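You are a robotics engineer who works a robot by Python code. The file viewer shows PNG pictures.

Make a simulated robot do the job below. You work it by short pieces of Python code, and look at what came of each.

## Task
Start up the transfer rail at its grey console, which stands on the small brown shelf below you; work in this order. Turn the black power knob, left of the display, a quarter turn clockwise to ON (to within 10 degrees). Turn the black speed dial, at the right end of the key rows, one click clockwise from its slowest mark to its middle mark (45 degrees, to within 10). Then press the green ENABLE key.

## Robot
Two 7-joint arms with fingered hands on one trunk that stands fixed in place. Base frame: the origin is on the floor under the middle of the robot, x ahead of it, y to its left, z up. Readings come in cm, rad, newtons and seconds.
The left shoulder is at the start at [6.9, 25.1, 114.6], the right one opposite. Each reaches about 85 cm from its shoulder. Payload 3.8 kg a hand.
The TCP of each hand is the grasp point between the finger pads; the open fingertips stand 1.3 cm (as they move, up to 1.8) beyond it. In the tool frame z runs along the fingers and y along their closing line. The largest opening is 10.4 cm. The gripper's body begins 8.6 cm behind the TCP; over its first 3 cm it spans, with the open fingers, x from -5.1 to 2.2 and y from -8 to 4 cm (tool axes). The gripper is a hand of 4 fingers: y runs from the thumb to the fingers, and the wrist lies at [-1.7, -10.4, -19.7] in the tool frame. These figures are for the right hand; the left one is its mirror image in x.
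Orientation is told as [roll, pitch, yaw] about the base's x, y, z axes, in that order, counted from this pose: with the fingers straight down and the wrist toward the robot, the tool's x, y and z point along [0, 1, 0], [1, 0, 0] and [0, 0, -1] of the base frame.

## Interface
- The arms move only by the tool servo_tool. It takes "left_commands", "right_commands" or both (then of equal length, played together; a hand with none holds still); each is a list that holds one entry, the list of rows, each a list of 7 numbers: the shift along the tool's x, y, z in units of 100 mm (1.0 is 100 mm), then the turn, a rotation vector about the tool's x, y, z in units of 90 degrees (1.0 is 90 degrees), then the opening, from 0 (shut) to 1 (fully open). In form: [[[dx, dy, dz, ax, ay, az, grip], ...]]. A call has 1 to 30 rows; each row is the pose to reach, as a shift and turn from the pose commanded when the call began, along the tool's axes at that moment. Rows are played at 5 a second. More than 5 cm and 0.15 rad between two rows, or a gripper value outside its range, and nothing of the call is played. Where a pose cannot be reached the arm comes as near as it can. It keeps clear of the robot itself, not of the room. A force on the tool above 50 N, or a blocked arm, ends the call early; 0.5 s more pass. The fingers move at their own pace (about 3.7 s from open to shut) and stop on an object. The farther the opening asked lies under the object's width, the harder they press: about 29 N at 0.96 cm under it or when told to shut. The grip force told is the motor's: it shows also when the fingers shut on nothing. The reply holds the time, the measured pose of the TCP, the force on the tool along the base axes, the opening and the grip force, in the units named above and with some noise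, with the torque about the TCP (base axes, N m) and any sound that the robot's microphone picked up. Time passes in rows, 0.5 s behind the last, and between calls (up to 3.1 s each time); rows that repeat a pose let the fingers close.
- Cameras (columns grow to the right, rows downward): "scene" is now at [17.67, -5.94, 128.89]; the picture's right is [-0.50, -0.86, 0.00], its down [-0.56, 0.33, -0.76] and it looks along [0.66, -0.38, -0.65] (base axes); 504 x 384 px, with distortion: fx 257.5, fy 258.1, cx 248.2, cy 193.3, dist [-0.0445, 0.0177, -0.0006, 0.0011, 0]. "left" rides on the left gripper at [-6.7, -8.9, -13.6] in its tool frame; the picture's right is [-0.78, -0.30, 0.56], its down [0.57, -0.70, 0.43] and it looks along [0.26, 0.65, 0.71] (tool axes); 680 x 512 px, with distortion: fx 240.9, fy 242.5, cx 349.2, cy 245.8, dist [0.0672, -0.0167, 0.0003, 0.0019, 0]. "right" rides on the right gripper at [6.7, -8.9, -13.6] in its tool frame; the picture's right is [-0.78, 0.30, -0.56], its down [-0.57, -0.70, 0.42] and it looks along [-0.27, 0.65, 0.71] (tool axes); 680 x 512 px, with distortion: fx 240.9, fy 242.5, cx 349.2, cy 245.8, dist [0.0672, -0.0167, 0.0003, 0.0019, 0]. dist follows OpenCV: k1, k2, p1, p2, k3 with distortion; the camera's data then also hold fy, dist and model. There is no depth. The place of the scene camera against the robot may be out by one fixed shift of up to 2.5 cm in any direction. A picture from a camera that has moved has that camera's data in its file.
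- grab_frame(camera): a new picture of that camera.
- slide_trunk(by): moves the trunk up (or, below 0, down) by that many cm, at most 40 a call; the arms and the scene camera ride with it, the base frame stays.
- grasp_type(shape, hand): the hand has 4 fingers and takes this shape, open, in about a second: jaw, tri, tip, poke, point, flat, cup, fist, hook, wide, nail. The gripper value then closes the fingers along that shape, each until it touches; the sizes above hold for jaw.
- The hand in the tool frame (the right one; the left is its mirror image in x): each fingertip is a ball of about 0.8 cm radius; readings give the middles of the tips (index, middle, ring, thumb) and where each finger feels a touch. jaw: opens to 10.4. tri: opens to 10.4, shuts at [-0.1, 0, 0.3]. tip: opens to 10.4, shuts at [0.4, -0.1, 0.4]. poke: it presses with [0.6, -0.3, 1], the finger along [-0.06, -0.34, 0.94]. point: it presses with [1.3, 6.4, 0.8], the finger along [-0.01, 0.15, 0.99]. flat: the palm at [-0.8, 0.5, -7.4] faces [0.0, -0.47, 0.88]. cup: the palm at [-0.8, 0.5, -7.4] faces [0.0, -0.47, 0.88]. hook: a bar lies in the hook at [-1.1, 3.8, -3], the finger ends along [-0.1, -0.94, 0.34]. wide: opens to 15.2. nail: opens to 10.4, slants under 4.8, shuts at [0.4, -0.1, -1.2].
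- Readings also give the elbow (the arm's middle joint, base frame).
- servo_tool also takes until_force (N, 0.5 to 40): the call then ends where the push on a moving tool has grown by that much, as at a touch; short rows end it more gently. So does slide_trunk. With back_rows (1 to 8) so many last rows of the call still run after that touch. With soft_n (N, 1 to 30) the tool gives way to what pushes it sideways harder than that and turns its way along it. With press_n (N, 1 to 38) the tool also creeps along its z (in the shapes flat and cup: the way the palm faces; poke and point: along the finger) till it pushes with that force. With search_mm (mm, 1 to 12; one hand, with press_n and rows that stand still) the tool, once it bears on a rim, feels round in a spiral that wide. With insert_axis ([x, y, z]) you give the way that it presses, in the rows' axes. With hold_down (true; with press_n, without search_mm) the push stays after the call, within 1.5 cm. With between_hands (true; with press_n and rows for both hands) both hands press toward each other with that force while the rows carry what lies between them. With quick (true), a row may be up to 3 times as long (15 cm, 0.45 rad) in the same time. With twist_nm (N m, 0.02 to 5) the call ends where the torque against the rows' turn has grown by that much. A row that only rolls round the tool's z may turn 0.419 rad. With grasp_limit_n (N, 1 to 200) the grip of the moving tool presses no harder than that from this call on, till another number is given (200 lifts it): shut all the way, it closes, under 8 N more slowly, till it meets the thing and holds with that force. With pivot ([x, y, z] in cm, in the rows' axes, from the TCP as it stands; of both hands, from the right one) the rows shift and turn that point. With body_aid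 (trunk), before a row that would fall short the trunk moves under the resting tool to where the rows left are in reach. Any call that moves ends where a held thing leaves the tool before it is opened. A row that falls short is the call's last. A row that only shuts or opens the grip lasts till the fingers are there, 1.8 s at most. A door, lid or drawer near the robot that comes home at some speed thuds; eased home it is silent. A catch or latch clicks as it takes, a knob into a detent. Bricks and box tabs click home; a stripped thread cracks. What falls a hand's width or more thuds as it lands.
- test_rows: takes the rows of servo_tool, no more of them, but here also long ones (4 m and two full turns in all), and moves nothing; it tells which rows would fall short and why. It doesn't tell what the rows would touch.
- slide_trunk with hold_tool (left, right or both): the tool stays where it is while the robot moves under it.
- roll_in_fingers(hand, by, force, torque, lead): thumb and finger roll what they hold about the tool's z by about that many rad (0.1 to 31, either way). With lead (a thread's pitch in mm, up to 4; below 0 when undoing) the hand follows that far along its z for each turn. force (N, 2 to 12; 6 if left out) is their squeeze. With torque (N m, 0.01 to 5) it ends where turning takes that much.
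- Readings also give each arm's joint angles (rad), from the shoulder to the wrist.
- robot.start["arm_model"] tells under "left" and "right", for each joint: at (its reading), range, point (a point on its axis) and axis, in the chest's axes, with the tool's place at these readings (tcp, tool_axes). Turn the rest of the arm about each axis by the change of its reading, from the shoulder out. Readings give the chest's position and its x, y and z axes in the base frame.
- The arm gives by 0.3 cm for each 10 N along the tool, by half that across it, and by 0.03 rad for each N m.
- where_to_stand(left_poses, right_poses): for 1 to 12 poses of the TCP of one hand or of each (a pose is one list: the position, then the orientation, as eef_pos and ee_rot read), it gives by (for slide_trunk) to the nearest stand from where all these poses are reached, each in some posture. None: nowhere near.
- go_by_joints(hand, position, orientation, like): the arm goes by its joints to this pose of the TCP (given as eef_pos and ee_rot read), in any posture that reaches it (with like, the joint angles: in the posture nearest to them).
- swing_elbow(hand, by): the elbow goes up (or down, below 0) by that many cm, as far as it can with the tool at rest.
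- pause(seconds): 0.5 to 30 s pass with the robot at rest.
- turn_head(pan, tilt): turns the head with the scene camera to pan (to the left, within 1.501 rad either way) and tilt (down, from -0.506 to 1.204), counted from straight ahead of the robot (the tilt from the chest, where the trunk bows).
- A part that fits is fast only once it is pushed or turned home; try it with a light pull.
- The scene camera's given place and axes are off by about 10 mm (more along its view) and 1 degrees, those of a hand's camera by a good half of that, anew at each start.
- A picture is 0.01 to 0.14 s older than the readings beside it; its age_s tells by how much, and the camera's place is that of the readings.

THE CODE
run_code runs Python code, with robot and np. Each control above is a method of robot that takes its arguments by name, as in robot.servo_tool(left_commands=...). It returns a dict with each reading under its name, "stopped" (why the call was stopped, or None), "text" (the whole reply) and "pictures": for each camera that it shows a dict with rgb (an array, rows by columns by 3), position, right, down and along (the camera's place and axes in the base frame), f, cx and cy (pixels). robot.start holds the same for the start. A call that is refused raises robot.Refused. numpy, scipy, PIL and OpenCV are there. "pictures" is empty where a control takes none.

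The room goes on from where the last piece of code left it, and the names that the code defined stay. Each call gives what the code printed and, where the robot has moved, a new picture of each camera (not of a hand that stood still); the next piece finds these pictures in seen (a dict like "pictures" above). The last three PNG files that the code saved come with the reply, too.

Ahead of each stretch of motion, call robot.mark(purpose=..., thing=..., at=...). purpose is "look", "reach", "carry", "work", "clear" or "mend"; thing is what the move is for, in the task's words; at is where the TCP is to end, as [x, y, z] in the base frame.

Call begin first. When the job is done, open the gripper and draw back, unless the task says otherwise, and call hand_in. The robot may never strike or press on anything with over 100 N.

Request:
begin()

```text
The code runs in /workdir/runs/start0.
t: 0.0
left_eef_pos: [59.4, 7.21, 121.81]
left_ee_rot: [0.002, 0.003, 0.0]
left_wrist_force: [0.2, -0.2, -0.7]
left_ft_torque: [-0.01, -0.03, -0.01]
left_width: 10.34
left_grip_force: 0.0
left_shape: jaw
left_fingertips: [[-1.24, 5.91, 0.26], [1.12, 6.03, 0.42], [3.46, 5.95, 0.05], [0.09, -5.97, 0.07]]
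left_joint angles: [1.82, 0.141, -0.789, 1.342, 0.824, -2.016, 0.808]
left_elbow: [38.47, 27.94, 120.66]
right_eef_pos: [34.88, -39.48, 112.0]
right_ee_rot: [0.001, 0.002, -0.001]
right_wrist_force: [-0.5, -0.7, 0.0]
right_ft_torque: [0.02, 0.01, 0.0]
right_width: 10.36
right_grip_force: 0.0
right_shape: jaw
right_fingertips: [[1.23, 5.89, 0.34], [-1.07, 5.98, 0.42], [-3.49, 5.95, 0.04], [0.03, -6.05, 0.13]]
right_joint angles: [0.81, 2.354, -0.372, 2.36, 2.033, -0.846, 0.445]
right_elbow: [-4.75, -48.41, 133.33]
trunk travel left (down, up): [-29.8, 45.8]
chest position: [5.35, -0.1, 114.76]
chest axes: [[0.9911, -0.0001, -0.1331], [0.0002, 1.0, 0.0011], [0.1331, -0.0011, 0.9911]]
head pan, tilt: [-0.527, 0.702]
at 0 s; pictures: scene, right, left
```

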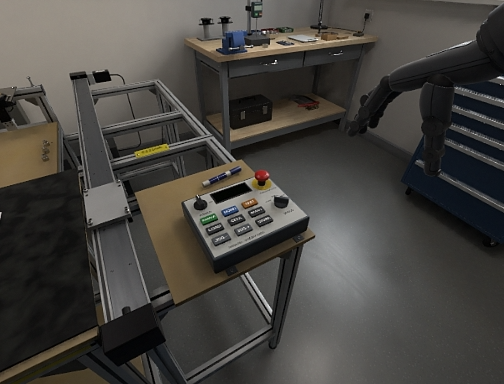

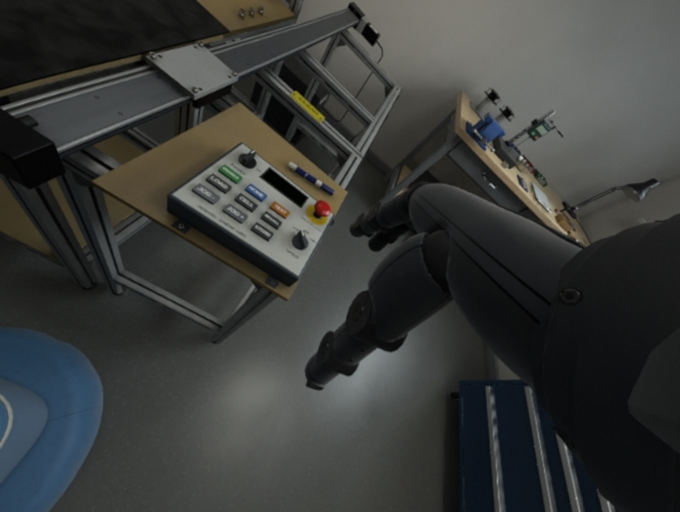

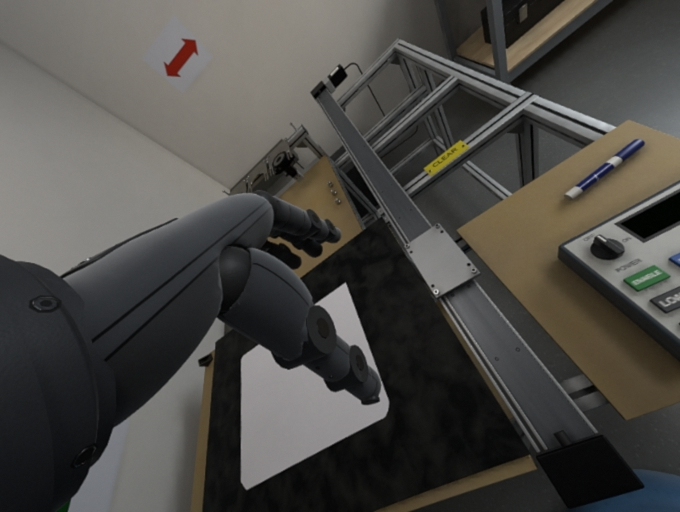

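```python
from PIL import Image
import cv2
print(robot.start.keys())
P=robot.start['pictures']
for k,v in P.items():
    print(k,{a:(b if a!='rgb' else b.shape) for a,b in v.items()})
def crop(p,box,s,name):
    im=Image.fromarray(p['rgb']).crop(box)
    im=im.resize((im.width*s,im.height*s),Image.BICUBIC)
    im.save(name)
crop(P['scene'],(170,155,330,285),7,'a.png')
crop(P['right'],(155,130,345,300),6,'b.png')
crop(P['left'],(540,160,680,360),6,'c.png')
print(robot.start['arm_model'])
```

```text
dict_keys(['stopped', 'text', 't', 'left_eef_pos', 'left_ee_rot', 'left_wrist_force', 'left_ft_torque', 'left_width', 'left_grip_force', 'left_shape', 'left_fingertips', 'left_joint angles', 'left_elbow', 'right_eef_pos', 'right_ee_rot', 'right_wrist_force', 'right_ft_torque', 'right_width', 'right_grip_force', 'right_shape', 'right_fingertips', 'right_joint angles', 'right_elbow', 'trunk travel left (down, up)', 'chest position', 'chest axes', 'head pan, tilt', 'pictures', 'arm_model'])
scene {'position': array([ 17.67,  -5.94, 128.89]), 'right': array([-5.025e-01, -8.646e-01,  6.000e-04]), 'down': array([-0.5601,  0.325 , -0.762 ]), 'along': array([ 0.6586, -0.3832, -0.6475]), 'f': 257.5, 'cx': 248.2, 'cy': 193.3, 'fy': 258.1, 'dist': array([-0.0445,  0.0177, -0.0006,  0.0011,  0.    ]), 'model': 'radial', 'age_s': 0.11, 'rgb': (384, 504, 3)}
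right {'position': array([ 26.13, -32.83, 125.64]), 'right': array([ 0.2968, -0.776 ,  0.5564]), 'down': array([-0.7022, -0.5722, -0.4237]), 'along': array([ 0.6472, -0.265 , -0.7148]), 'f': 240.9, 'cx': 349.2, 'cy': 245.8, 'fy': 242.5, 'dist': array([ 0.0672, -0.0167,  0.0003,  0.0019,  0.    ]), 'model': 'radial', 'age_s': 0.113, 'rgb': (512, 680, 3)}
left {'position': array([ 50.49,   0.38, 135.43]), 'right': array([-0.2964, -0.7759, -0.5568]), 'down': array([-0.702 ,  0.5724, -0.4238]), 'along': array([ 0.6476,  0.2652, -0.7143]), 'f': 240.9, 'cx': 349.2, 'cy': 245.8, 'fy': 242.5, 'dist': array([ 0.0672, -0.0167,  0.0003,  0.0019,  0.    ]), 'model': 'radial', 'age_s': 0.107, 'rgb': (512, 680, 3)}
{'left': {'at': [1.81985, 0.14207, -0.78854, 1.34303, 0.82467, -2.01638, 0.80756], 'range': [[-1.15192, 2.96706], [-0.40143, 2.56563], [-2.56563, 2.56563], [0.03491, 2.51327], [-2.86234, 2.86234], [-2.00713, 2.00713], [-3.00197, 3.00197]], 'point': [[1.65, 18.29, 0.04], [1.65, 25.19, 0.03], [10.92, 26.56, 2.41], [32.33, 27.68, 10.08], [36.47, 22.36, 17.42], [39.3, 9.18, 32.51], [43.17, 9.17, 28.61]], 'axis': [[-0.0001, -1.0, 0.0011], [-0.2495, 0.0011, 0.9684], [-0.9586, -0.1417, -0.2468], [0.2735, -0.6985, -0.6612], [-0.1399, 0.6513, -0.7459], [-0.5131, -0.6919, -0.5079], [-0.7039, 0.0006, 0.7103]], 'slides': [False, False, False, False, False, False, False], 'tcp': [52.3, 7.48, 14.45], 'tool_axes': [[-0.0002, 1.0, -0.0011], [0.9909, 0.0004, 0.1346], [0.1347, -0.001, -0.9909]]}, 'right': {'at': [0.80913, 2.35532, -0.3721, 2.36038, 2.03401, -0.84718, 0.44419], 'range': [[-1.15192, 2.96706], [-0.40143, 2.56563], [-2.56563, 2.56563], [0.03491, 2.51327], [-2.86234, 2.86234], [-2.00713, 2.00713], [-3.00197, 3.00197]], 'point': [[1.64, -18.04, 0.07], [1.64, -24.94, 0.08], [-3.32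, -31.78, 4.79], [-12.44, -48.5, 17.25], [-2.75, -47.45, 19.37], [16.41, -40.94, 19.49], [20.28, -40.95, 15.58]], 'axis': [[-0.0001, -1.0, 0.0011], [-0.6879, -0.0007, -0.7258], [-0.5128, -0.7072, 0.4867], [-0.2283, 0.6589, 0.7168], [0.9469, 0.3216, 0.006], [0.3047, -0.9028, 0.3034], [0.7041, -0.001, -0.7101]], 'slides': [False, False, False, False, False, False, False], 'tcp': [29.41, -39.29, 1.42], 'tool_axes': [[0.0005, 1.0, -0.0009], [0.9908, -0.0004, 0.135], [0.135, -0.001, -0.9908]]}}
at 0 s; pictures: a.png, b.png, c.png
```

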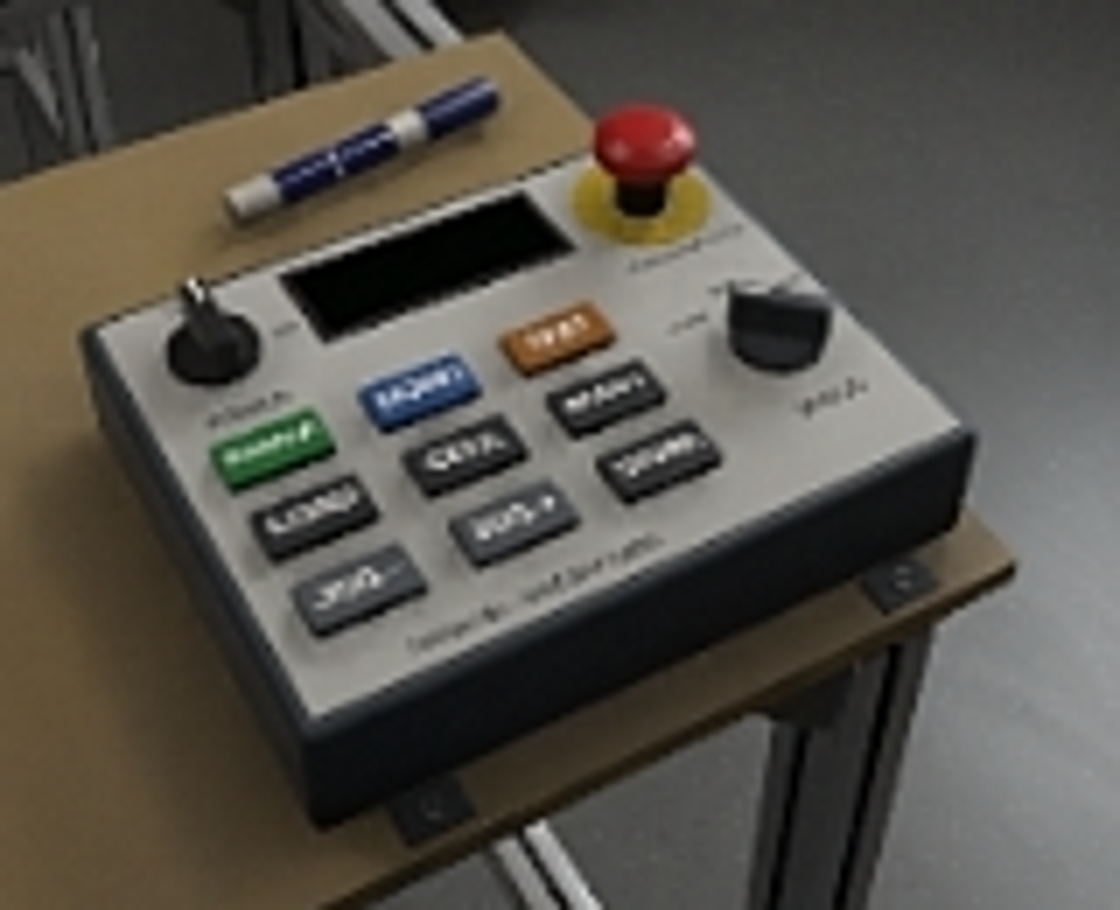

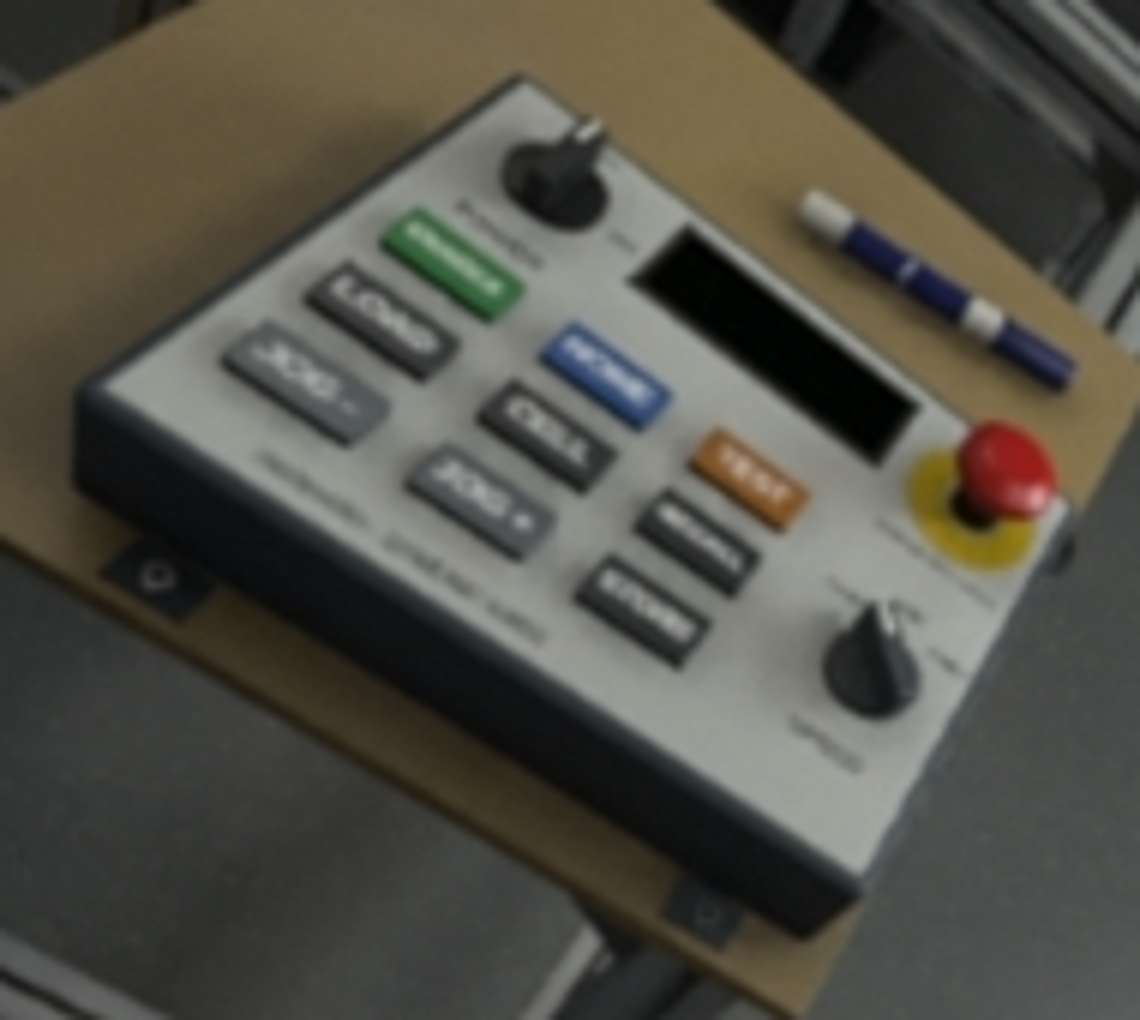

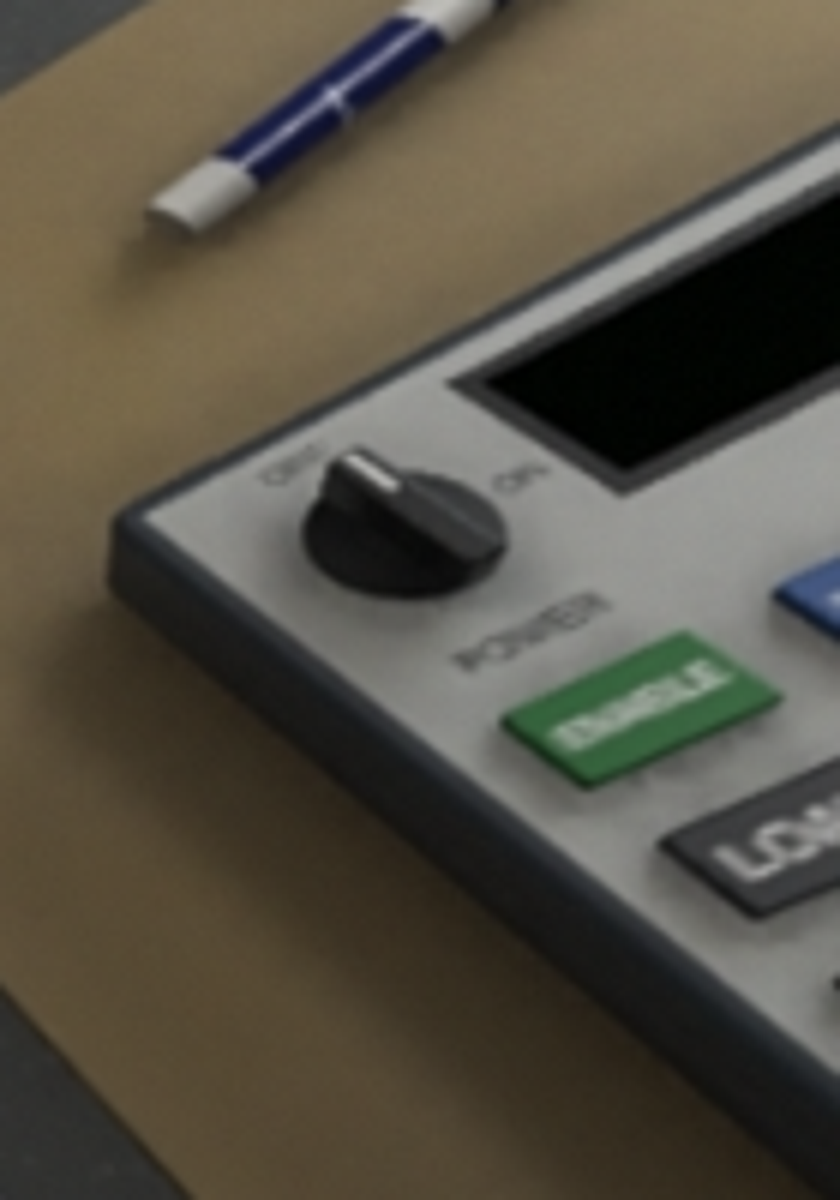

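```python
from scipy.spatial.transform import Rotation as Rot
from scipy.optimize import least_squares
def K(p): return np.array([[p['f'],0,p['cx']],[0,p['fy'],p['cy']],[0,0,1.]])
def Rc(p): 
    M=np.array([p['right'],p['down'],p['along']]).T
    u,s,vt=np.linalg.svd(M); return u@vt
def ray(p,uv):
    n=cv2.undistortPoints(np.array([[uv]],float),K(p),np.array(p['dist'],float))[0,0]
    d=Rc(p)@np.array([n[0],n[1],1]); return np.array(p['position'],float),d/np.linalg.norm(d)
def proj(p,X):
    X=np.atleast_2d(np.array(X,float)); Y=(X-p['position'])@Rc(p)
    return cv2.projectPoints(Y,np.zeros(3),np.zeros(3),K(p),np.array(p['dist'],float))[0][:,0]
def tri(obs):
    A=np.zeros((3,3));b=np.zeros(3)
    rs=[ray(p,uv) for p,uv in obs]
    for o,d in rs:
        M=np.eye(3)-np.outer(d,d);A+=M;b+=M@o
    X=np.linalg.solve(A,b)
    return X,[float(np.linalg.norm(np.cross(X-o,d))) for o,d in rs]
def un(box,s): return lambda x,y:(box[0]+(x+.5)/s-.5,box[1]+(y+.5)/s-.5)
a=un((170,155),7);b=un((155,130),6);c=un((540,160),6)
F={
'cornerBL':dict(scene=a(97,330),right=b(524,82),left=c(142,517)),
'cornerFL':dict(scene=a(313,720),right=b(102,387)),
'cornerFR':dict(scene=a(960,424),right=b(857,877)),
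'dispBL':dict(scene=a(277,274),right=b(688,224),left=c(447,382)),
'dispFL':dict(scene=a(325,345),right=b(627,283),left=c(622,496)),
'dispBR':dict(scene=a(527,190),right=b(922,407)),
'dispFR':dict(scene=a(578,249),right=b(879,468)),
'enable':dict(scene=a(272,443),right=b(455,260),left=c(641,706)),
'home':dict(scene=a(420,387),right=b(608,371)),
'test':dict(scene=a(557,333),right=b(751,474)),
'store':dict(scene=a(659,455),right=b(645,606)),
'jog-':dict(scene=a(358,586),right=b(305,378)),
'pwrmark':dict(scene=a(195,291),right=b(590,129),left=c(371,472)),
'estop':dict(scene=a(645,135),right=b(1010,466)),
'pentip':dict(scene=a(230,205),right=b(806,204),left=c(170,220)),
'penring':dict(scene=a(337,161),right=b(908,269),left=c(337,102)),
}
for k,v in F.items():
    X,e=tri([(P[n],uv) for n,uv in v.items()])
    s=''
    if 'left' in v:
        X2,e2=tri([(P[n],v[n]) for n in('left','right')]); s=f' LR {X2.round(2)} {np.round(e2,2)}'
    print(k,X.round(2),np.round(e,2),s)
```

```text
cornerBL [ 67.61 -16.37  85.1 ] [0.38 0.48 0.34]  LR [ 67.5  -16.58  85.24] [0.35 0.35]
cornerFL [ 49.65 -16.09  83.54] [0.24 0.24] 
cornerFR [ 49.24 -40.8   84.01] [0.22 0.22] 
dispBL [ 66.9  -23.25  85.29] [0.43 0.46 0.34]  LR [ 66.77 -23.47  85.37] [0.33 0.33]
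dispFL [ 62.74 -23.23  85.18] [0.42 0.55 0.36]  LR [ 62.61 -23.42  85.4 ] [0.4 0.4]
dispBR [ 67.8  -33.96  84.49] [0.1 0.1] 
dispFR [ 63.9  -33.97  84.31] [0.19 0.19] 
enable [ 58.62 -19.46  85.77] [0.43 0.56 0.39]  LR [ 58.5  -19.67  85.99] [0.42 0.42]
home [ 59.82 -25.03  84.6 ] [0.17 0.17] 
test [ 59.73 -30.59  84.71] [0.18 0.18] 
store [ 52.91 -30.58  84.52] [0.23 0.23] 
jog- [ 53.07 -19.31  84.28] [0.23 0.23] 
pwrmark [ 65.21 -19.59  87.46] [0.45 0.57 0.38]  LR [ 65.07 -19.82  87.67] [0.42 0.42]
estop [ 64.95 -37.64  87.65] [0.1 0.1] 
pentip [ 76.58 -24.94  81.17] [0.5  0.44 0.34]  LR [ 76.47 -25.18  81.12] [0.3 0.3]
penring [ 76.76 -29.92  81.65] [0.36 0.36 0.25]  LR [ 76.64 -30.08  81.76] [0.25 0.25]
at 0 s; pictures: none, as the robot has not moved
```

```python
R0=np.array([[0,1,0],[1,0,0],[0,0,-1.]]).T
def Rof(rpy): return Rot.from_euler('xyz',rpy).as_matrix()@R0
def Ryaw(d): return Rof([0,0,np.radians(d)])
def rows_from(p0,Ra,poses):
    out=[]
    for p,R,g in poses:
        d=Ra.T@(np.array(p,float)-p0)/10
        rv=Rot.from_matrix(Ra.T@R).as_rotvec()/(np.pi/2)
        out.append([*map(float,d),*map(float,rv),float(g)])
    return out
S=robot.start
cur_p=np.array(S['right_eef_pos']);cur_R=Rof(S['right_ee_rot'])
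def onz(p,uv,z):
    o,d=ray(p,uv);return o+d*(z-o[2])/d[2]
print('dial',tri([(P['scene'],a(778,335)),(P['right'],b(871,672))]))
print('pwr',tri([(P['scene'],a(213,346)),(P['right'],b(556,183))]),tri([(P['left'],c(405,530)),(P['right'],b(556,183))]))
kp=np.array([64,-19.6,87.]);kd=np.array([57,-37.3,87.]);up=np.array([0,0,6.])
for name,ys in (('A',(135,90)),('B',(-45,-90))):
    poses=[(kp+up,Ryaw(90),.4),(kp,Ryaw(90),.4),(kp,Ryaw(45),.4),(kp,Ryaw(0),.4),(kp+up,Ryaw(0),.4),((kp+kd)/2+up,Ryaw(ys[0]/2),.4),(kd+up,Ryaw(ys[0]),.4),(kd,Ryaw(ys[0]),.4),(kd,Ryaw(ys[1]),.4),(kd+up,Ryaw(ys[1]),.4)]
    r=robot.test_rows(right_commands=[rows_from(cur_p,cur_R,poses)])
    print(name,r['text'])
```

```text
dial (array([ 55.84770976, -37.6631568 ,  84.47750567]), [0.22640094982094106, 0.2264009498209361])
pwr (array([ 65.65961134, -19.55728685,  84.33960821]), [0.09723505674987716, 0.09723505674985984]) (array([ 63.9710899 , -19.84645321,  85.86005601]), [0.34063880020696896, 0.34063880020698195])
A every row is in reach
right fingertips at the last pose, as now bent (base frame): [[55.7, -31.3, 92.9], [58.0, -31.2, 92.8], [60.4, -31.3, 93.2], [56.9, -43.2, 93.1]]
B every row is in reach
right fingertips at the last pose, as now bent (base frame): [[58.1, -43.1, 92.9], [55.8, -43.2, 92.8], [53.4, -43.1, 93.2], [56.9, -31.2, 93.1]]
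at 0 s; pictures: scene
```

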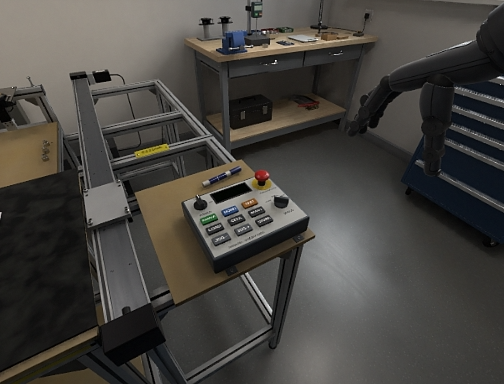

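```python
from scipy.spatial.transform import Slerp
def ease(n):
    t=np.arange(1,n+1)/n; return t*t*(3-2*t)
def show(r):
    for k in ('stopped','t','right_eef_pos','right_ee_rot','right_wrist_force','right_ft_torque','right_width','right_grip_force','right_fingertips','right_joint angles','right_elbow'): print(k,r[k])
    for l in r['text'].split('\n'):
        if not l.startswith(('left_','right_eef','right_ee_','right_wrist','right_ft','right_width','right_grip','right_fingertips','right_joint','right_elbow','t:','chest axes','head')): print('  |',l)
def play(poses,**kw):
    global cur_p,cur_R,cur_g,last
    r=robot.servo_tool(right_commands=[rows_from(cur_p,cur_R,poses)],**kw)
    if r['stopped'] is None:
        cur_p,cur_R,cur_g=np.array(poses[-1][0],float),poses[-1][1],poses[-1][2]
    else:
        cur_p,cur_R=np.array(r['right_eef_pos']),Rof(r['right_ee_rot']);cur_g=poses[-1][2]
    last=r;show(r);return r
tgt=np.array([64.0,-19.7,94.])
robot.mark(purpose='reach',thing='black power knob',at=tgt.tolist())
r=robot.grasp_type(shape='tri',hand='right');show(r)
n=17;poses=[]
for s in ease(n):
    p=cur_p+(tgt-cur_p)*np.array([s,s,s**1.5])
    poses.append((p,Ryaw(90*s),1+(0.45-1)*s))
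r=play(poses)
```

```text
stopped None
t 0.9
right_eef_pos [34.85, -39.48, 112.05]
right_ee_rot [0.001, 0.002, -0.001]
right_wrist_force [0.1, -0.8, -0.1]
right_ft_torque [-0.02, 0.01, -0.01]
right_width 10.39
right_grip_force 0.0
right_fingertips [[1.23, 5.89, 0.34], [-1.07, 5.98, 0.42], [-3.09, -0.66, -5.04], [0.03, -6.05, 0.13]]
right_joint angles [0.812, 2.354, -0.372, 2.36, 2.037, -0.85, 0.442]
right_elbow [-4.75, -48.71, 133.34]
  | right_shape: tri
  | trunk travel left (down, up): [-29.8, 45.8]
  | chest position: [5.35, -0.1, 114.76]
stopped None
t 5.2
right_eef_pos [61.97, -20.89, 95.89]
right_ee_rot [-0.006, 0.0, 1.47]
right_wrist_force [0.9, -0.2, -0.4]
right_ft_torque [0.0, 0.02, 0.01]
right_width 4.84
right_grip_force 0.0
right_fingertips [[1.01, 3.18, 0.44], [-1.09, 3.2, 0.32], [-2.97, -0.7, -5.49], [-0.06, -3.28, 0.32]]
right_joint angles [-1.138, 2.545, 1.019, 1.14, 2.592, -1.07, -1.279]
right_elbow [34.45, -41.19, 121.35]
  | right_shape: tri
  | right hand out of reach, approached as far as the arm can: row 15 (row 15: joint 1, 2 at its end (1 is at the shoulder); short by 1.2 cm and 0.035 rad)
  | right joints allow a turn about the tool's z of: [0.698, 0.0]
  | trunk travel left (down, up): [-29.8, 45.8]
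  | chest position: [5.44, -0.14, 114.72]
at 5 s; pictures: scene, right
```

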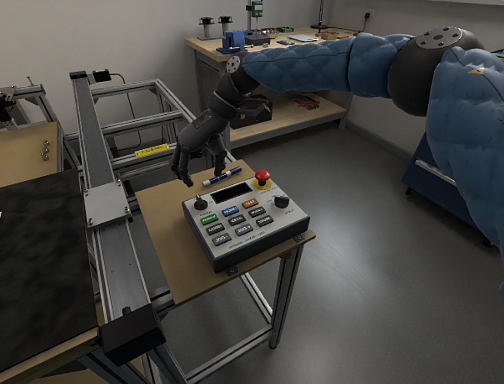

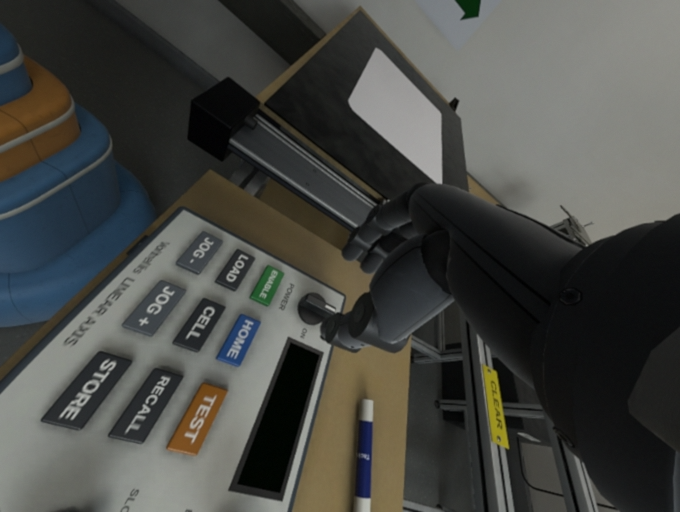

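```python
P1=dict(seen); R1=last
P1['left']=robot.grab_frame(camera='left')['pictures']['left']
AM=robot.start['arm_model']['right']
at=np.array(AM['at']);rng=np.array(AM['range']);pts=np.array(AM['point']);axs=np.array(AM['axis']);axs/=np.linalg.norm(axs,axis=1)[:,None]
def fk(q,st=None):
    st=st or last
    C=np.array(st['chest axes']).T;cp=np.array(st['chest position'])
    R=np.eye(3);t=np.zeros(3);J=[]
    for i in range(7):
        J.append(C@(R@pts[i]+t)+cp)
        Ri=Rot.from_rotvec(axs[i]*(q[i]-at[i])).as_matrix()
        t=t+R@(pts[i]-Ri@pts[i]);R=R@Ri
    return C@(R@np.array(AM['tcp'])+t)+cp,C@R@np.array(AM['tool_axes']).T,np.array(J)
q=np.array(last['right_joint angles'])
p,R,J=fk(q);print(p,Rot.from_matrix(R@R0.T).as_euler('xyz'),J.round(1))
print(robot.test_rows(right_commands=[[[0,0,0,0,0,0,.45]]])['text'])
print((np.array(last['right_fingertips'])@Rof(last['right_ee_rot']).T+last['right_eef_pos']).round(2))
def ik(p,R,q0,w=0.01):
    def f(q):
        pp,RR,_=fk(q);return np.r_[pp-p,30*Rot.from_matrix(RR@R.T).as_rotvec(),w*(q-q0)]
    s=least_squares(f,np.clip(q0,rng[:,0]+1e-3,rng[:,1]-1e-3),bounds=(rng[:,0],rng[:,1]))
    return s.x,np.linalg.norm(s.fun[:6])
rs=np.random.RandomState(0)
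for name,pp,y in (('p90',kp,90),('p0',kp,0),('d135',kd,135),('d-45',kd,-45),('d-90',kd,-90)):
    L=[]
    for i in range(25):
        qq,e=ik(pp,Ryaw(y),rs.uniform(rng[:,0],rng[:,1]))
        if e<.05:L.append((min((qq-rng[:,0]).min(),(rng[:,1]-qq).min()),qq))
    L.sort(key=lambda x:x[1][1])
    print(name)
    for m,qq in L: print('  ',round(m,2),qq.round(2),fk(qq)[2][3].round(0))
crop(P1['right'],(220,220,380,380),6,'a.png')
crop(P1['scene'],(160,110,280,230),8,'b.png')
Image.fromarray(P1['left']['rgb']).save('c.png')
```

```text
[ 61.64031782 -20.89461722  96.15427137] [-9.41079045e-03  6.78555035e-04  1.47252854e+00] [[  7.1 -18.2 114.6]
 [  7.1 -25.1 114.6]
 [ 14.7 -30.5 116.9]
 [ 34.4 -41.1 121.4]
 [ 44.2 -39.6 120.4]
 [ 62.1 -31.4 115.8]
 [ 62.5 -28.1 111.4]]
every row is in reach
right fingertips at the last pose, as now bent (base frame): [[61.3, -17.6, 95.4], [63.4, -17.8, 95.5], [64.8, -21.9, 101.3], [61.6, -24.2, 95.5]]
[[ 61.29 -17.62  95.44]
 [ 63.38 -17.82  95.58]
 [ 64.82 -21.88 101.4 ]
 [ 61.7  -24.16  95.57]]
p90
   0.1 [ 1.54 -0.3   1.5   0.81 -0.88 -1.79 -2.04] [ 38. -18. 110.]
   0.1 [ 1.65 -0.3   1.78  0.81  2.02  1.7   1.04] [ 39. -18. 112.]
   0.11 [ 1.66 -0.29  1.82  0.81  1.98  1.69  1.04] [ 39. -19. 113.]
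   0.12 [ 1.69 -0.29  1.89  0.81  1.92  1.66  1.03] [ 39. -19. 113.]
   0.17 [ 1.79 -0.24  2.18  0.81 -1.49 -1.54 -2.14] [ 39. -20. 116.]
   0.0 [ 1.33 -0.22  0.9   0.81  2.86  1.92  1.31] [ 38. -20. 105.]
   0.0 [ 1.89 -0.13  2.57  0.81  1.29  1.39  1.02] [ 39. -22. 118.]
   0.12 [ 1.19  0.01  0.19  0.81  0.51 -1.89 -1.52] [ 37. -26. 101.]
   0.21 [ 1.18  0.14 -0.12  0.81  0.84 -1.8  -1.41] [ 36. -29. 101.]
   0.3 [ 1.21  0.24 -0.39  0.81  1.12 -1.7  -1.34] [ 36. -32. 102.]
   0.58 [ 1.72  0.44 -1.99  0.81 -0.59  1.16  1.65] [ 37. -36. 114.]
   0.77 [ 1.63  0.47 -1.75  0.81 -0.82  1.22  1.73] [ 37. -37. 112.]
p0
   0.0 [ 0.81 -0.4   0.32  1.61  2.75  1.52  2.83] [ 28. -13.  93.]
   0.0 [ 0.81 -0.4   0.32  1.61 -0.39 -1.52 -0.31] [ 28. -13.  93.]
   0.0 [ 0.78 -0.28  0.18  1.61  2.86  1.56  2.96] [ 28. -17.  92.]
   0.17 [ 0.77 -0.23  0.13  1.61 -0.23 -1.57 -0.13] [ 28. -18.  91.]
   0.2 [ 0.77 -0.2   0.09  1.61 -0.2  -1.58 -0.1 ] [ 28. -19.  91.]
   0.41 [ 0.79  0.1  -0.22  1.61  0.1  -1.6   0.22] [ 29. -28.  91.]
   0.45 [ 0.85  0.28 -0.43  1.61  0.28 -1.56  0.42] [ 30. -33.  93.]
   0.0 [ 2.16  0.38 -2.57  1.61 -1.98  0.55 -1.58] [ 36. -36. 126.]
   0.0 [ 2.16  0.38 -2.57  1.61 -1.98  0.55 -1.58] [ 36. -36. 126.]
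   0.16 [ 0.94  0.42 -0.64  1.61 -2.71  1.49 -2.55] [ 30. -37.  95.]
   0.53 [ 0.96  0.45 -0.68  1.61  0.46 -1.48  0.62] [ 31. -37.  96.]
   0.33 [ 1.1   0.57 -0.93  1.61 -2.53  1.38 -2.36] [ 32. -40. 100.]
   0.67 [ 1.76  0.66 -1.9   1.61 -2.17  0.96 -1.91] [ 34. -43. 115.]
   0.72 [ 1.72  0.67 -1.84  1.61  0.96 -0.99  1.2 ] [ 34. -43. 114.]
   0.87 [ 1.5   0.69 -1.52  1.61  0.85 -1.14  1.07] [ 33. -43. 109.]
   0.88 [ 1.51  0.69 -1.54  1.61  0.86 -1.13  1.08] [ 33. -43. 110.]
   0.9 [ 1.54  0.69 -1.58  1.61  0.87 -1.11  1.1 ] [ 34. -43. 110.]
d135
   0.0 [1.63 0.11 1.88 0.43 1.5  2.01 0.28] [ 39. -31. 111.]
   0.0 [1.63 0.11 1.88 0.43 1.5  2.01 0.28] [ 39. -31. 111.]
   0.0 [ 1.63  0.11  1.88  0.43 -1.65 -2.01 -2.86] [ 39. -31. 111.]
   0.0 [ 1.48  0.49 -1.15  0.43  1.65 -2.01 -2.36] [ 36. -38. 109.]
   0.0 [ 1.48  0.49 -1.15  0.43  1.65 -2.01 -2.36] [ 36. -38. 109.]
   0.0 [ 1.48  0.49 -1.15  0.43 -1.5   2.01  0.78] [ 36. -38. 109.]
   0.0 [ 1.48  0.49 -1.15  0.43 -1.5   2.01  0.78] [ 36. -38. 109.]
   0.0 [ 1.48  0.49 -1.15  0.43 -1.5   2.01  0.78] [ 36. -38. 109.]
   0.0 [ 1.48  0.49 -1.15  0.43 -1.5   2.01  0.78] [ 36. -38. 109.]
   0.12 [ 1.61  0.5  -1.78  0.43  2.19 -1.89 -2.41] [ 37. -38. 111.]
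d-45
   0.0 [ 2.21 -0.4   2.55  1.83 -1.19 -0.2  -0.96] [ 35. -14. 127.]
   0.0 [ 2.21 -0.4   2.55  1.83  1.95  0.2   2.18] [ 35. -14. 127.]
   0.0 [ 0.82 -0.4   0.59  1.83 -0.8  -1.48  0.  ] [ 28. -14.  93.]
   0.0 [ 2.22 -0.39  2.57  1.83  1.98  0.19  2.14] [ 35. -14. 127.]
   0.0 [ 2.22 -0.39  2.57  1.83  1.98  0.19  2.14] [ 35. -14. 127.]
   0.0 [ 0.73 -0.25  0.42  1.83  2.47  1.6  -3.  ] [ 27. -18.  90.]
   0.22 [ 0.7  -0.18  0.35  1.83 -0.61 -1.65  0.21] [ 27. -20.  89.]
   0.08 [ 0.64  0.09  0.11  1.83  2.78  1.79 -2.67] [ 25. -28.  88.]
   0.15 [ 0.64  0.38 -0.14  1.83 -0.06 -1.86  0.79] [ 24. -37.  90.]
   0.0 [ 2.22  0.76 -2.57  1.83 -2.07  1.06 -1.12] [ 30. -46. 124.]
   0.22 [ 0.82  0.76 -0.58  1.83  0.37 -1.79  1.24] [ 24. -46.  97.]
   0.26 [ 0.9   0.84 -0.72  1.83  0.46 -1.75  1.33] [ 25. -48. 100.]
   0.27 [ 0.92  0.85 -0.76  1.83  0.48 -1.74  1.35] [ 25. -48. 100.]
   0.21 [ 2.09  0.87 -2.35  1.83 -2.14  1.19 -1.21] [ 29. -48. 121.]
   0.62 [ 1.76  0.99 -1.89  1.83  0.87 -1.39  1.78] [ 27. -50. 115.]
   0.57 [ 1.66  1.   -1.76  1.83  0.84 -1.43  1.74] [ 27. -51. 113.]
   0.53 [ 1.57  1.01 -1.65  1.83 -2.33  1.47 -1.43] [ 27. -51. 112.]
   0.52 [ 1.55  1.01 -1.62  1.83 -2.34  1.48 -1.44] [ 26. -51. 111.]
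   0.0 [-0.81  2.57  0.33  1.83 -1.98  0.86 -1.01] [ 31. -42. 128.]
   0.0 [-0.81  2.57  0.33  1.83 -1.98  0.86 -1.01] [ 31. -42. 128.]
d-90
   0.0 [ 0.94 -0.4   0.56  1.53  1.85  1.64 -2.27] [ 31. -14.  95.]
   0.15 [ 0.87 -0.25  0.35  1.53 -1.11 -1.8   0.94] [ 30. -18.  93.]
   0.0 [ 0.81 -0.03  0.09  1.53  2.33  2.01 -2.06] [ 30. -24.  91.]
   0.0 [ 0.81 -0.03  0.09  1.53 -0.81 -2.01  1.09] [ 30. -24.  91.]
   0.0 [ 2.13  0.5  -2.57  1.53 -1.55  1.33 -0.69] [ 35. -39. 124.]
   0.0 [ 2.13  0.5  -2.57  1.53 -1.55  1.33 -0.69] [ 35. -39. 124.]
   0.08 [ 2.1   0.54 -2.49  1.53 -1.61  1.39 -0.69] [ 34. -40. 123.]
   0.35 [ 1.86  0.7  -2.07  1.53  1.27 -1.66  2.4 ] [ 33. -44. 117.]
   0.0 [ 1.36  0.75 -1.3   1.53  0.81 -2.01  2.19] [ 31. -45. 107.]
   0.0 [ 1.36  0.75 -1.3   1.53  0.81 -2.01  2.19] [ 31. -45. 107.]
   0.0 [ 1.36  0.75 -1.3   1.53  0.81 -2.01  2.19] [ 31. -45. 107.]
   0.0 [ 1.36  0.75 -1.3   1.53  0.81 -2.01  2.19] [ 31. -45. 107.]
   0.0 [ 1.36  0.75 -1.3   1.53  0.81 -2.01  2.19] [ 31. -45. 107.]
   0.02 [ 1.39  0.75 -1.35  1.53  0.84 -1.99  2.21] [ 32. -45. 107.]
   0.07 [ 1.48  0.76 -1.47  1.53  0.92 -1.94  2.26] [ 32. -45. 109.]
   0.0 [-1.15  2.51  0.86  1.53 -1.75  1.53 -0.71] [ 34. -42. 120.]
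   0.0 [-1.15  2.51  0.86  1.53  1.4  -1.53  2.43] [ 34. -42. 120.]
   0.0 [-1.08  2.57  0.72  1.53 -1.66  1.44 -0.7 ] [ 34. -41. 122.]
   0.0 [-1.08  2.57  0.72  1.53 -1.66  1.44 -0.7 ] [ 34. -41. 122.]
   0.0 [-1.08  2.57  0.73  1.53  1.48 -1.44  2.45] [ 34. -41. 122.]
at 5 s; pictures: scene, a.png, b.png, c.png
```

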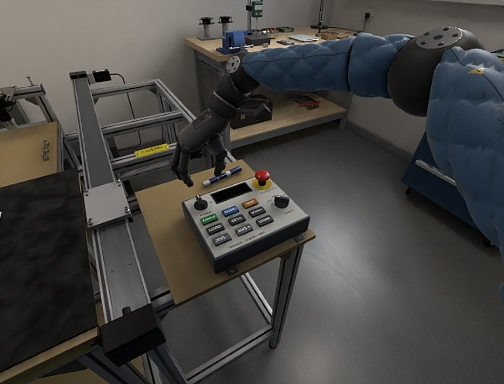

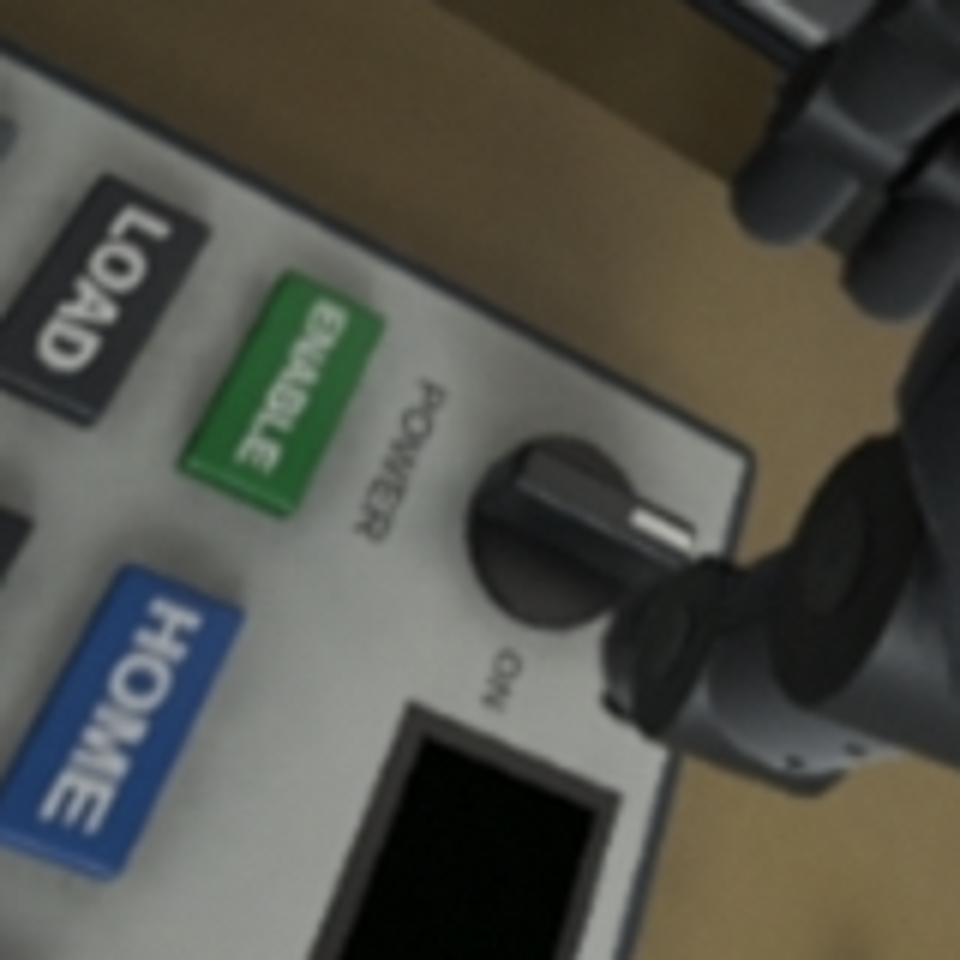

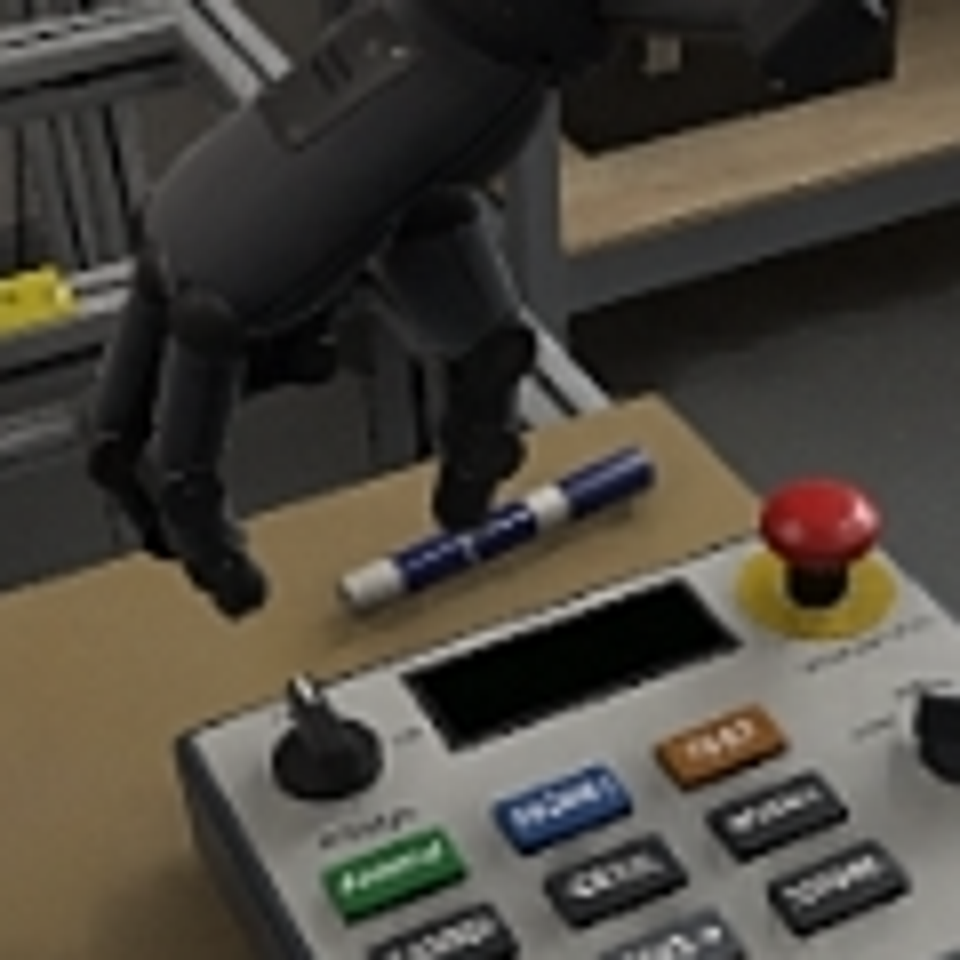

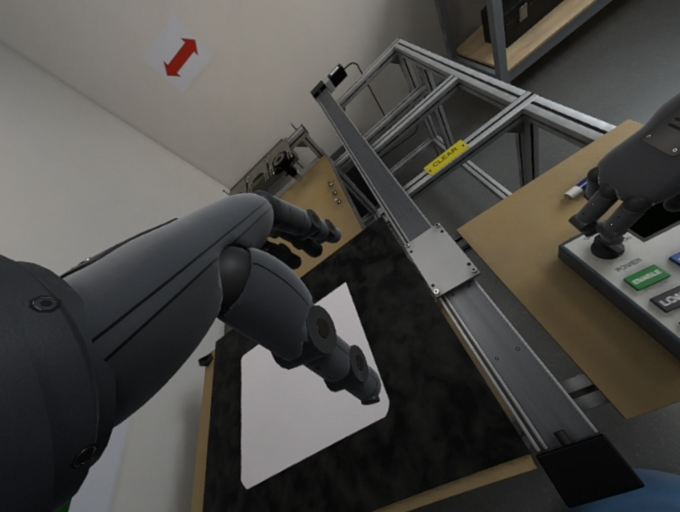

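```python
cur_p,cur_R=np.array(last['right_eef_pos']),Rof(last['right_ee_rot'])
def test(poses):
    r=robot.test_rows(right_commands=[rows_from(cur_p,cur_R,poses)]);return r['text'].split('right fingertips')[0]
print(1,test([(kp+up,Ryaw(90),.4)]))
print(2,test([(kp+up,Ryaw(90),.4),(kp,Ryaw(90),.4)]))
print(3,test([(kp+up,Ryaw(90),.4),(kp,Ryaw(90),.4),(kp,Ryaw(45),.4),(kp,Ryaw(0),.4)]))
print(4,test([(kp+up,Ryaw(45),.4),(kp+up,Ryaw(0),.4),(kp,Ryaw(0),.4)]))
print(robot.where_to_stand(right_poses=[[*kp,0,0,1.57],[*kp,0,0,0],[*kd,0,0,2.356],[*kd,0,0,1.57]])['text'])
```

```text
1 right hand would fall short: row 1 (row 1: joint 1, 2 at its end (1 is at the shoulder); short by 3.5 cm and 0.087 rad; another posture of the arm reaches the last pose; with body_aid the robot looks for a place from which the rows are in reach)

2 right hand would fall short: row 1, 2 (row 1: joint 1, 2 at its end (1 is at the shoulder); short by 3.5 cm and 0.087 rad; another posture of the arm reaches the last pose; with body_aid the robot looks for a place from which the rows are in reach)

3 right hand would fall short: row 1, 2, 3, 4 (row 1: joint 1, 2 at its end (1 is at the shoulder); short by 3.5 cm and 0.087 rad; another posture of the arm reaches the last pose; with body_aid the robot looks for a place from which the rows are in reach)

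4 right hand would fall short: row 3 (row 3: joint 1, 2 at its end (1 is at the shoulder); short by 1.0 cm and 0.0 rad; another posture of the arm reaches the last pose; with body_aid the robot looks for a place from which the rows are in reach)

by: -20.0
at 5 s; pictures: scene
```

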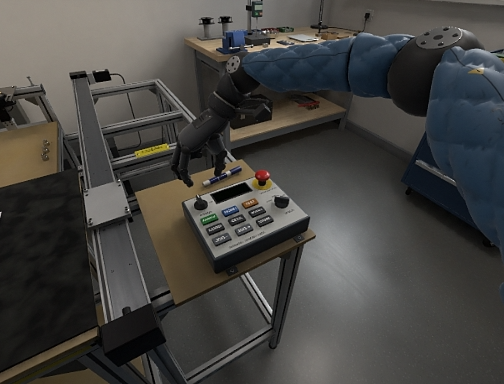

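```python
import time
qq=q.copy();best=0
for e in np.linspace(.035,1,50):
    qq[3]=e;J=fk(qq)[2];best=max(best,np.linalg.norm(J[5]-J[1]))
print('max shoulder-wrist',best)
woff=np.array([-1.7,-10.4,-19.7])
def wts(w):
    rpy=[0,-.9,0];p=np.array(w)-Rof(rpy)@woff
    r=robot.where_to_stand(right_poses=[[*map(float,p),*rpy]]);return r.get('by')
t0=time.time()
for z in (115,105,95,85,60):
    print(z,[(x,wts([x,-25,z])) for x in (60,63,66,68,70,73,76,80)],time.time()-t0)
# heights of things under the left hand
print('carriage',tri([(P['scene'],(84,190)),(P['left'],(406,245)),(P['right'],(148,55))]))
print('mat corner',tri([(P['scene'],(76,169)),(P['left'],(382,217))]))
```

```text
max shoulder-wrist 62.2836082600616
115 [(60, -20.0), (63, -20.0), (66, -20.0), (68, -20.0), (70, -20.0), (73, None), (76, None), (80, None)] 0.9562158584594727
105 [(60, -10.0), (63, -20.0), (66, -20.0), (68, -20.0), (70, -20.0), (73, -20.0), (76, None), (80, None)] 1.8902509212493896
95 [(60, -20.0), (63, -20.0), (66, -20.0), (68, -20.0), (70, -20.0), (73, -20.0), (76, None), (80, None)] 2.814046621322632
85 [(60, -20.0), (63, -20.0), (66, -20.0), (68, -20.0), (70, -20.0), (73, -20.0), (76, None), (80, None)] 3.7451977729797363
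60 [(60, -20.0), (63, -20.0), (66, None), (68, None), (70, None), (73, None), (76, None), (80, None)] 4.6761744022369385
carriage (array([78.50469824,  5.51474746, 87.13476334]), [2.2732077378783773, 4.351503849428658, 6.520679612136608])
mat corner (array([96.66847195,  6.86051843, 85.874113  ]), [0.319044132374318, 0.31904413237431006])
at 5 s; pictures: scene
```

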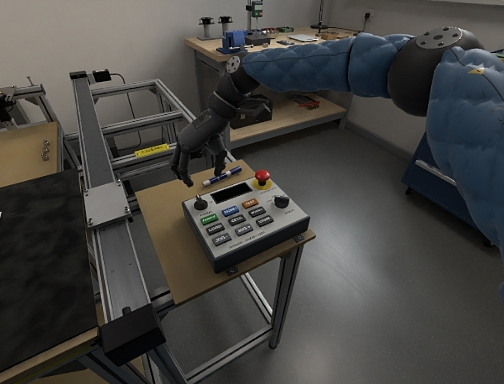

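```python
env=[]
for z in (135,120,105,90,75,60):
    lo,hi=45,85
    for i in range(8):
        m=(lo+hi)/2
        if wts([m,-25,z]) is None:hi=m
        else:lo=m
    env.append((lo,z,wts([lo,-25,z])))
print(env)
E=np.array([e[:2] for e in env if e[2]==-20])
s=least_squares(lambda v:np.hypot(E[:,0]-v[0],E[:,1]-v[1])-v[2],[13,95,61]);print(s.x,s.fun)
def ikm(p,R,st,q0):
    # maximise the margin in the present branch
    from scipy.optimize import minimize
    def eq(v):
        pp,RR,_=fk(v[:7],st);return np.r_[(pp-p)/30,Rot.from_matrix(RR@R.T).as_rotvec()]
    s=minimize(lambda v:-v[7],np.r_[q0,0],constraints=[dict(type='eq',fun=eq),dict(type='ineq',fun=lambda v:np.r_[v[:7]-rng[:,0]-v[7],rng[:,1]-v[:7]-v[7]])],method='SLSQP')
    return s.x[7],s.x[:7]
for dx,dz,pit in ((5,-20,.133),(6.5,-20,.133),(6.5,-20,.4),(8,-25,.5)):
    st={'chest position':[5.4+dx,-.1,114.7+dz],'chest axes':Rot.from_euler('y',pit).as_matrix().T}
    print(dx,dz,pit)
    for name,pp,y in (('p90',kp,90),('p45',kp,45),('p0',kp,0),('d135',kd,135),('d90',kd,90),('d-45',kd,-45),('d-90',kd,-90),('e45',np.array([58.6,-19.6,87]),45)):
        m,qq=ikm(pp,Ryaw(y),st,q);print('  ',name,round(m,2),qq.round(2),fk(qq,st)[2][3].round(0))
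```

```text
[(62.65625, 135, 10.0), (67.96875, 120, -20.0), (72.96875, 105, -20.0), (73.90625, 90, -20.0), (70.78125, 75, -20.0), (63.125, 60, -20.0)]
[15.30389223 94.06987893 58.70344289] [-0.00115653 -0.0118475   0.04006953 -0.04001724  0.01295175]
5 -20 0.133
   p90 0.06 [-1.1   2.51  1.34  1.15  2.41 -1.35 -1.11] [ 38. -42. 103.]
   p45 0.22 [-0.93  2.34  1.2   1.6   1.95 -0.93 -0.06] [ 34. -46. 106.]
   p0 0.17 [-0.98  2.39  1.33  1.79  1.35 -1.25  1.09] [ 35. -45. 105.]
   d135 0.09 [-0.88  2.47  0.76  0.95  2.68 -1.92 -2.2 ] [ 36. -43. 107.]
   d90 0.33 [-0.82  2.15  0.97  1.28  2.53 -1.48 -1.39] [ 29. -51. 105.]
   d-45 0.45 [-0.64  2.12  0.97  1.99  1.32 -1.56  1.64] [ 26. -51. 107.]
   d-90 -231.55 [  67.99   33.88 -234.12   -1.34 -234.42  -14.67 -104.78] [ 34. -47. 102.]
   e45 0.33 [-0.82  2.24  1.14  1.84  1.89 -0.9   0.08] [ 31. -49. 106.]
6.5 -20 0.133
   p90 0.1 [-1.05  2.47  1.29  1.25  2.43 -1.31 -1.09] [ 39. -43. 104.]
   p45 0.25 [-0.9   2.31  1.18  1.67  1.94 -0.92 -0.02] [ 35. -47. 106.]
   p0 0.2 [-0.95  2.37  1.32  1.85  1.35 -1.26  1.13] [ 36. -45. 106.]
   d135 0.14 [-0.82  2.43  0.73  1.06  2.69 -1.87 -2.18] [ 36. -45. 108.]
   d90 0.36 [-0.79  2.1   0.98  1.36  2.5  -1.47 -1.36] [ 29. -52. 104.]
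   d-45 0.46 [-0.56  2.11  0.89  2.05  1.35 -1.55  1.66] [ 27. -52. 108.]
   d-90 -0.67 [-1.82  2.51  2.53  1.79  3.53  2.68 -1.46] [ 40. -43.  87.]
   e45 0.36 [-0.79  2.21  1.13  1.9   1.88 -0.9   0.12] [ 31. -49. 106.]
6.5 -20 0.4
   p90 0.11 [-0.94  2.46  1.57  1.24  2.24 -1.41 -0.99] [ 40. -43. 100.]
   p45 0.28 [-0.87  2.28  1.53  1.66  1.77 -1.09  0.04] [ 36. -48. 101.]
   p0 0.21 [-0.87  2.35  1.57  1.85  1.27 -1.4   1.08] [ 37. -46. 102.]
   d135 0.13 [-0.55  2.44  0.72  1.04  2.7  -1.88 -2.19] [ 36. -44. 108.]
   d90 0.47 [-0.68  2.06  1.23  1.35  2.4  -1.54 -1.29] [ 30. -52. 102.]
   d-45 0.46 [-0.28  2.11  0.9   2.04  1.35 -1.55  1.65] [ 27. -51. 107.]
   d-90 -0.67 [-1.54  2.51  2.53  1.78  3.54  2.68 -1.46] [ 40. -43.  87.]
   e45 0.4 [-0.76  2.17  1.44  1.9   1.76 -1.06  0.16] [ 32. -50. 102.]
8 -25 0.5
   p90 0.11 [-0.74  2.46  1.57  1.23  2.28 -1.48 -0.94] [ 40. -43.  98.]
   p45 0.28 [-0.68  2.29  1.57  1.65  1.83 -1.2   0.05] [ 37. -47.  98.]
   p0 0.2 [-0.65  2.36  1.57  1.82  1.38 -1.46  1.06] [ 38. -46.  99.]
   d135 0.06 [-0.3   2.49  0.59  1.04  2.8  -1.95 -2.2 ] [ 36. -43. 106.]
   d90 0.4 [-0.41  2.09  1.14  1.33  2.47 -1.61 -1.25] [ 30. -52.  99.]
   d-45 -0.78 [ 0.29  3.35 -0.36  2.01 -0.13  0.44  3.78] [ 24. -19. 120.]
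   d-90 -0.75 [-1.29  2.5   2.49  1.76  3.61  2.76 -1.47] [ 42. -43.  85.]
   e45 0.39 [-0.63  2.18  1.57  1.87  1.82 -1.2   0.18] [ 34. -50.  98.]
at 5 s; pictures: scene
```

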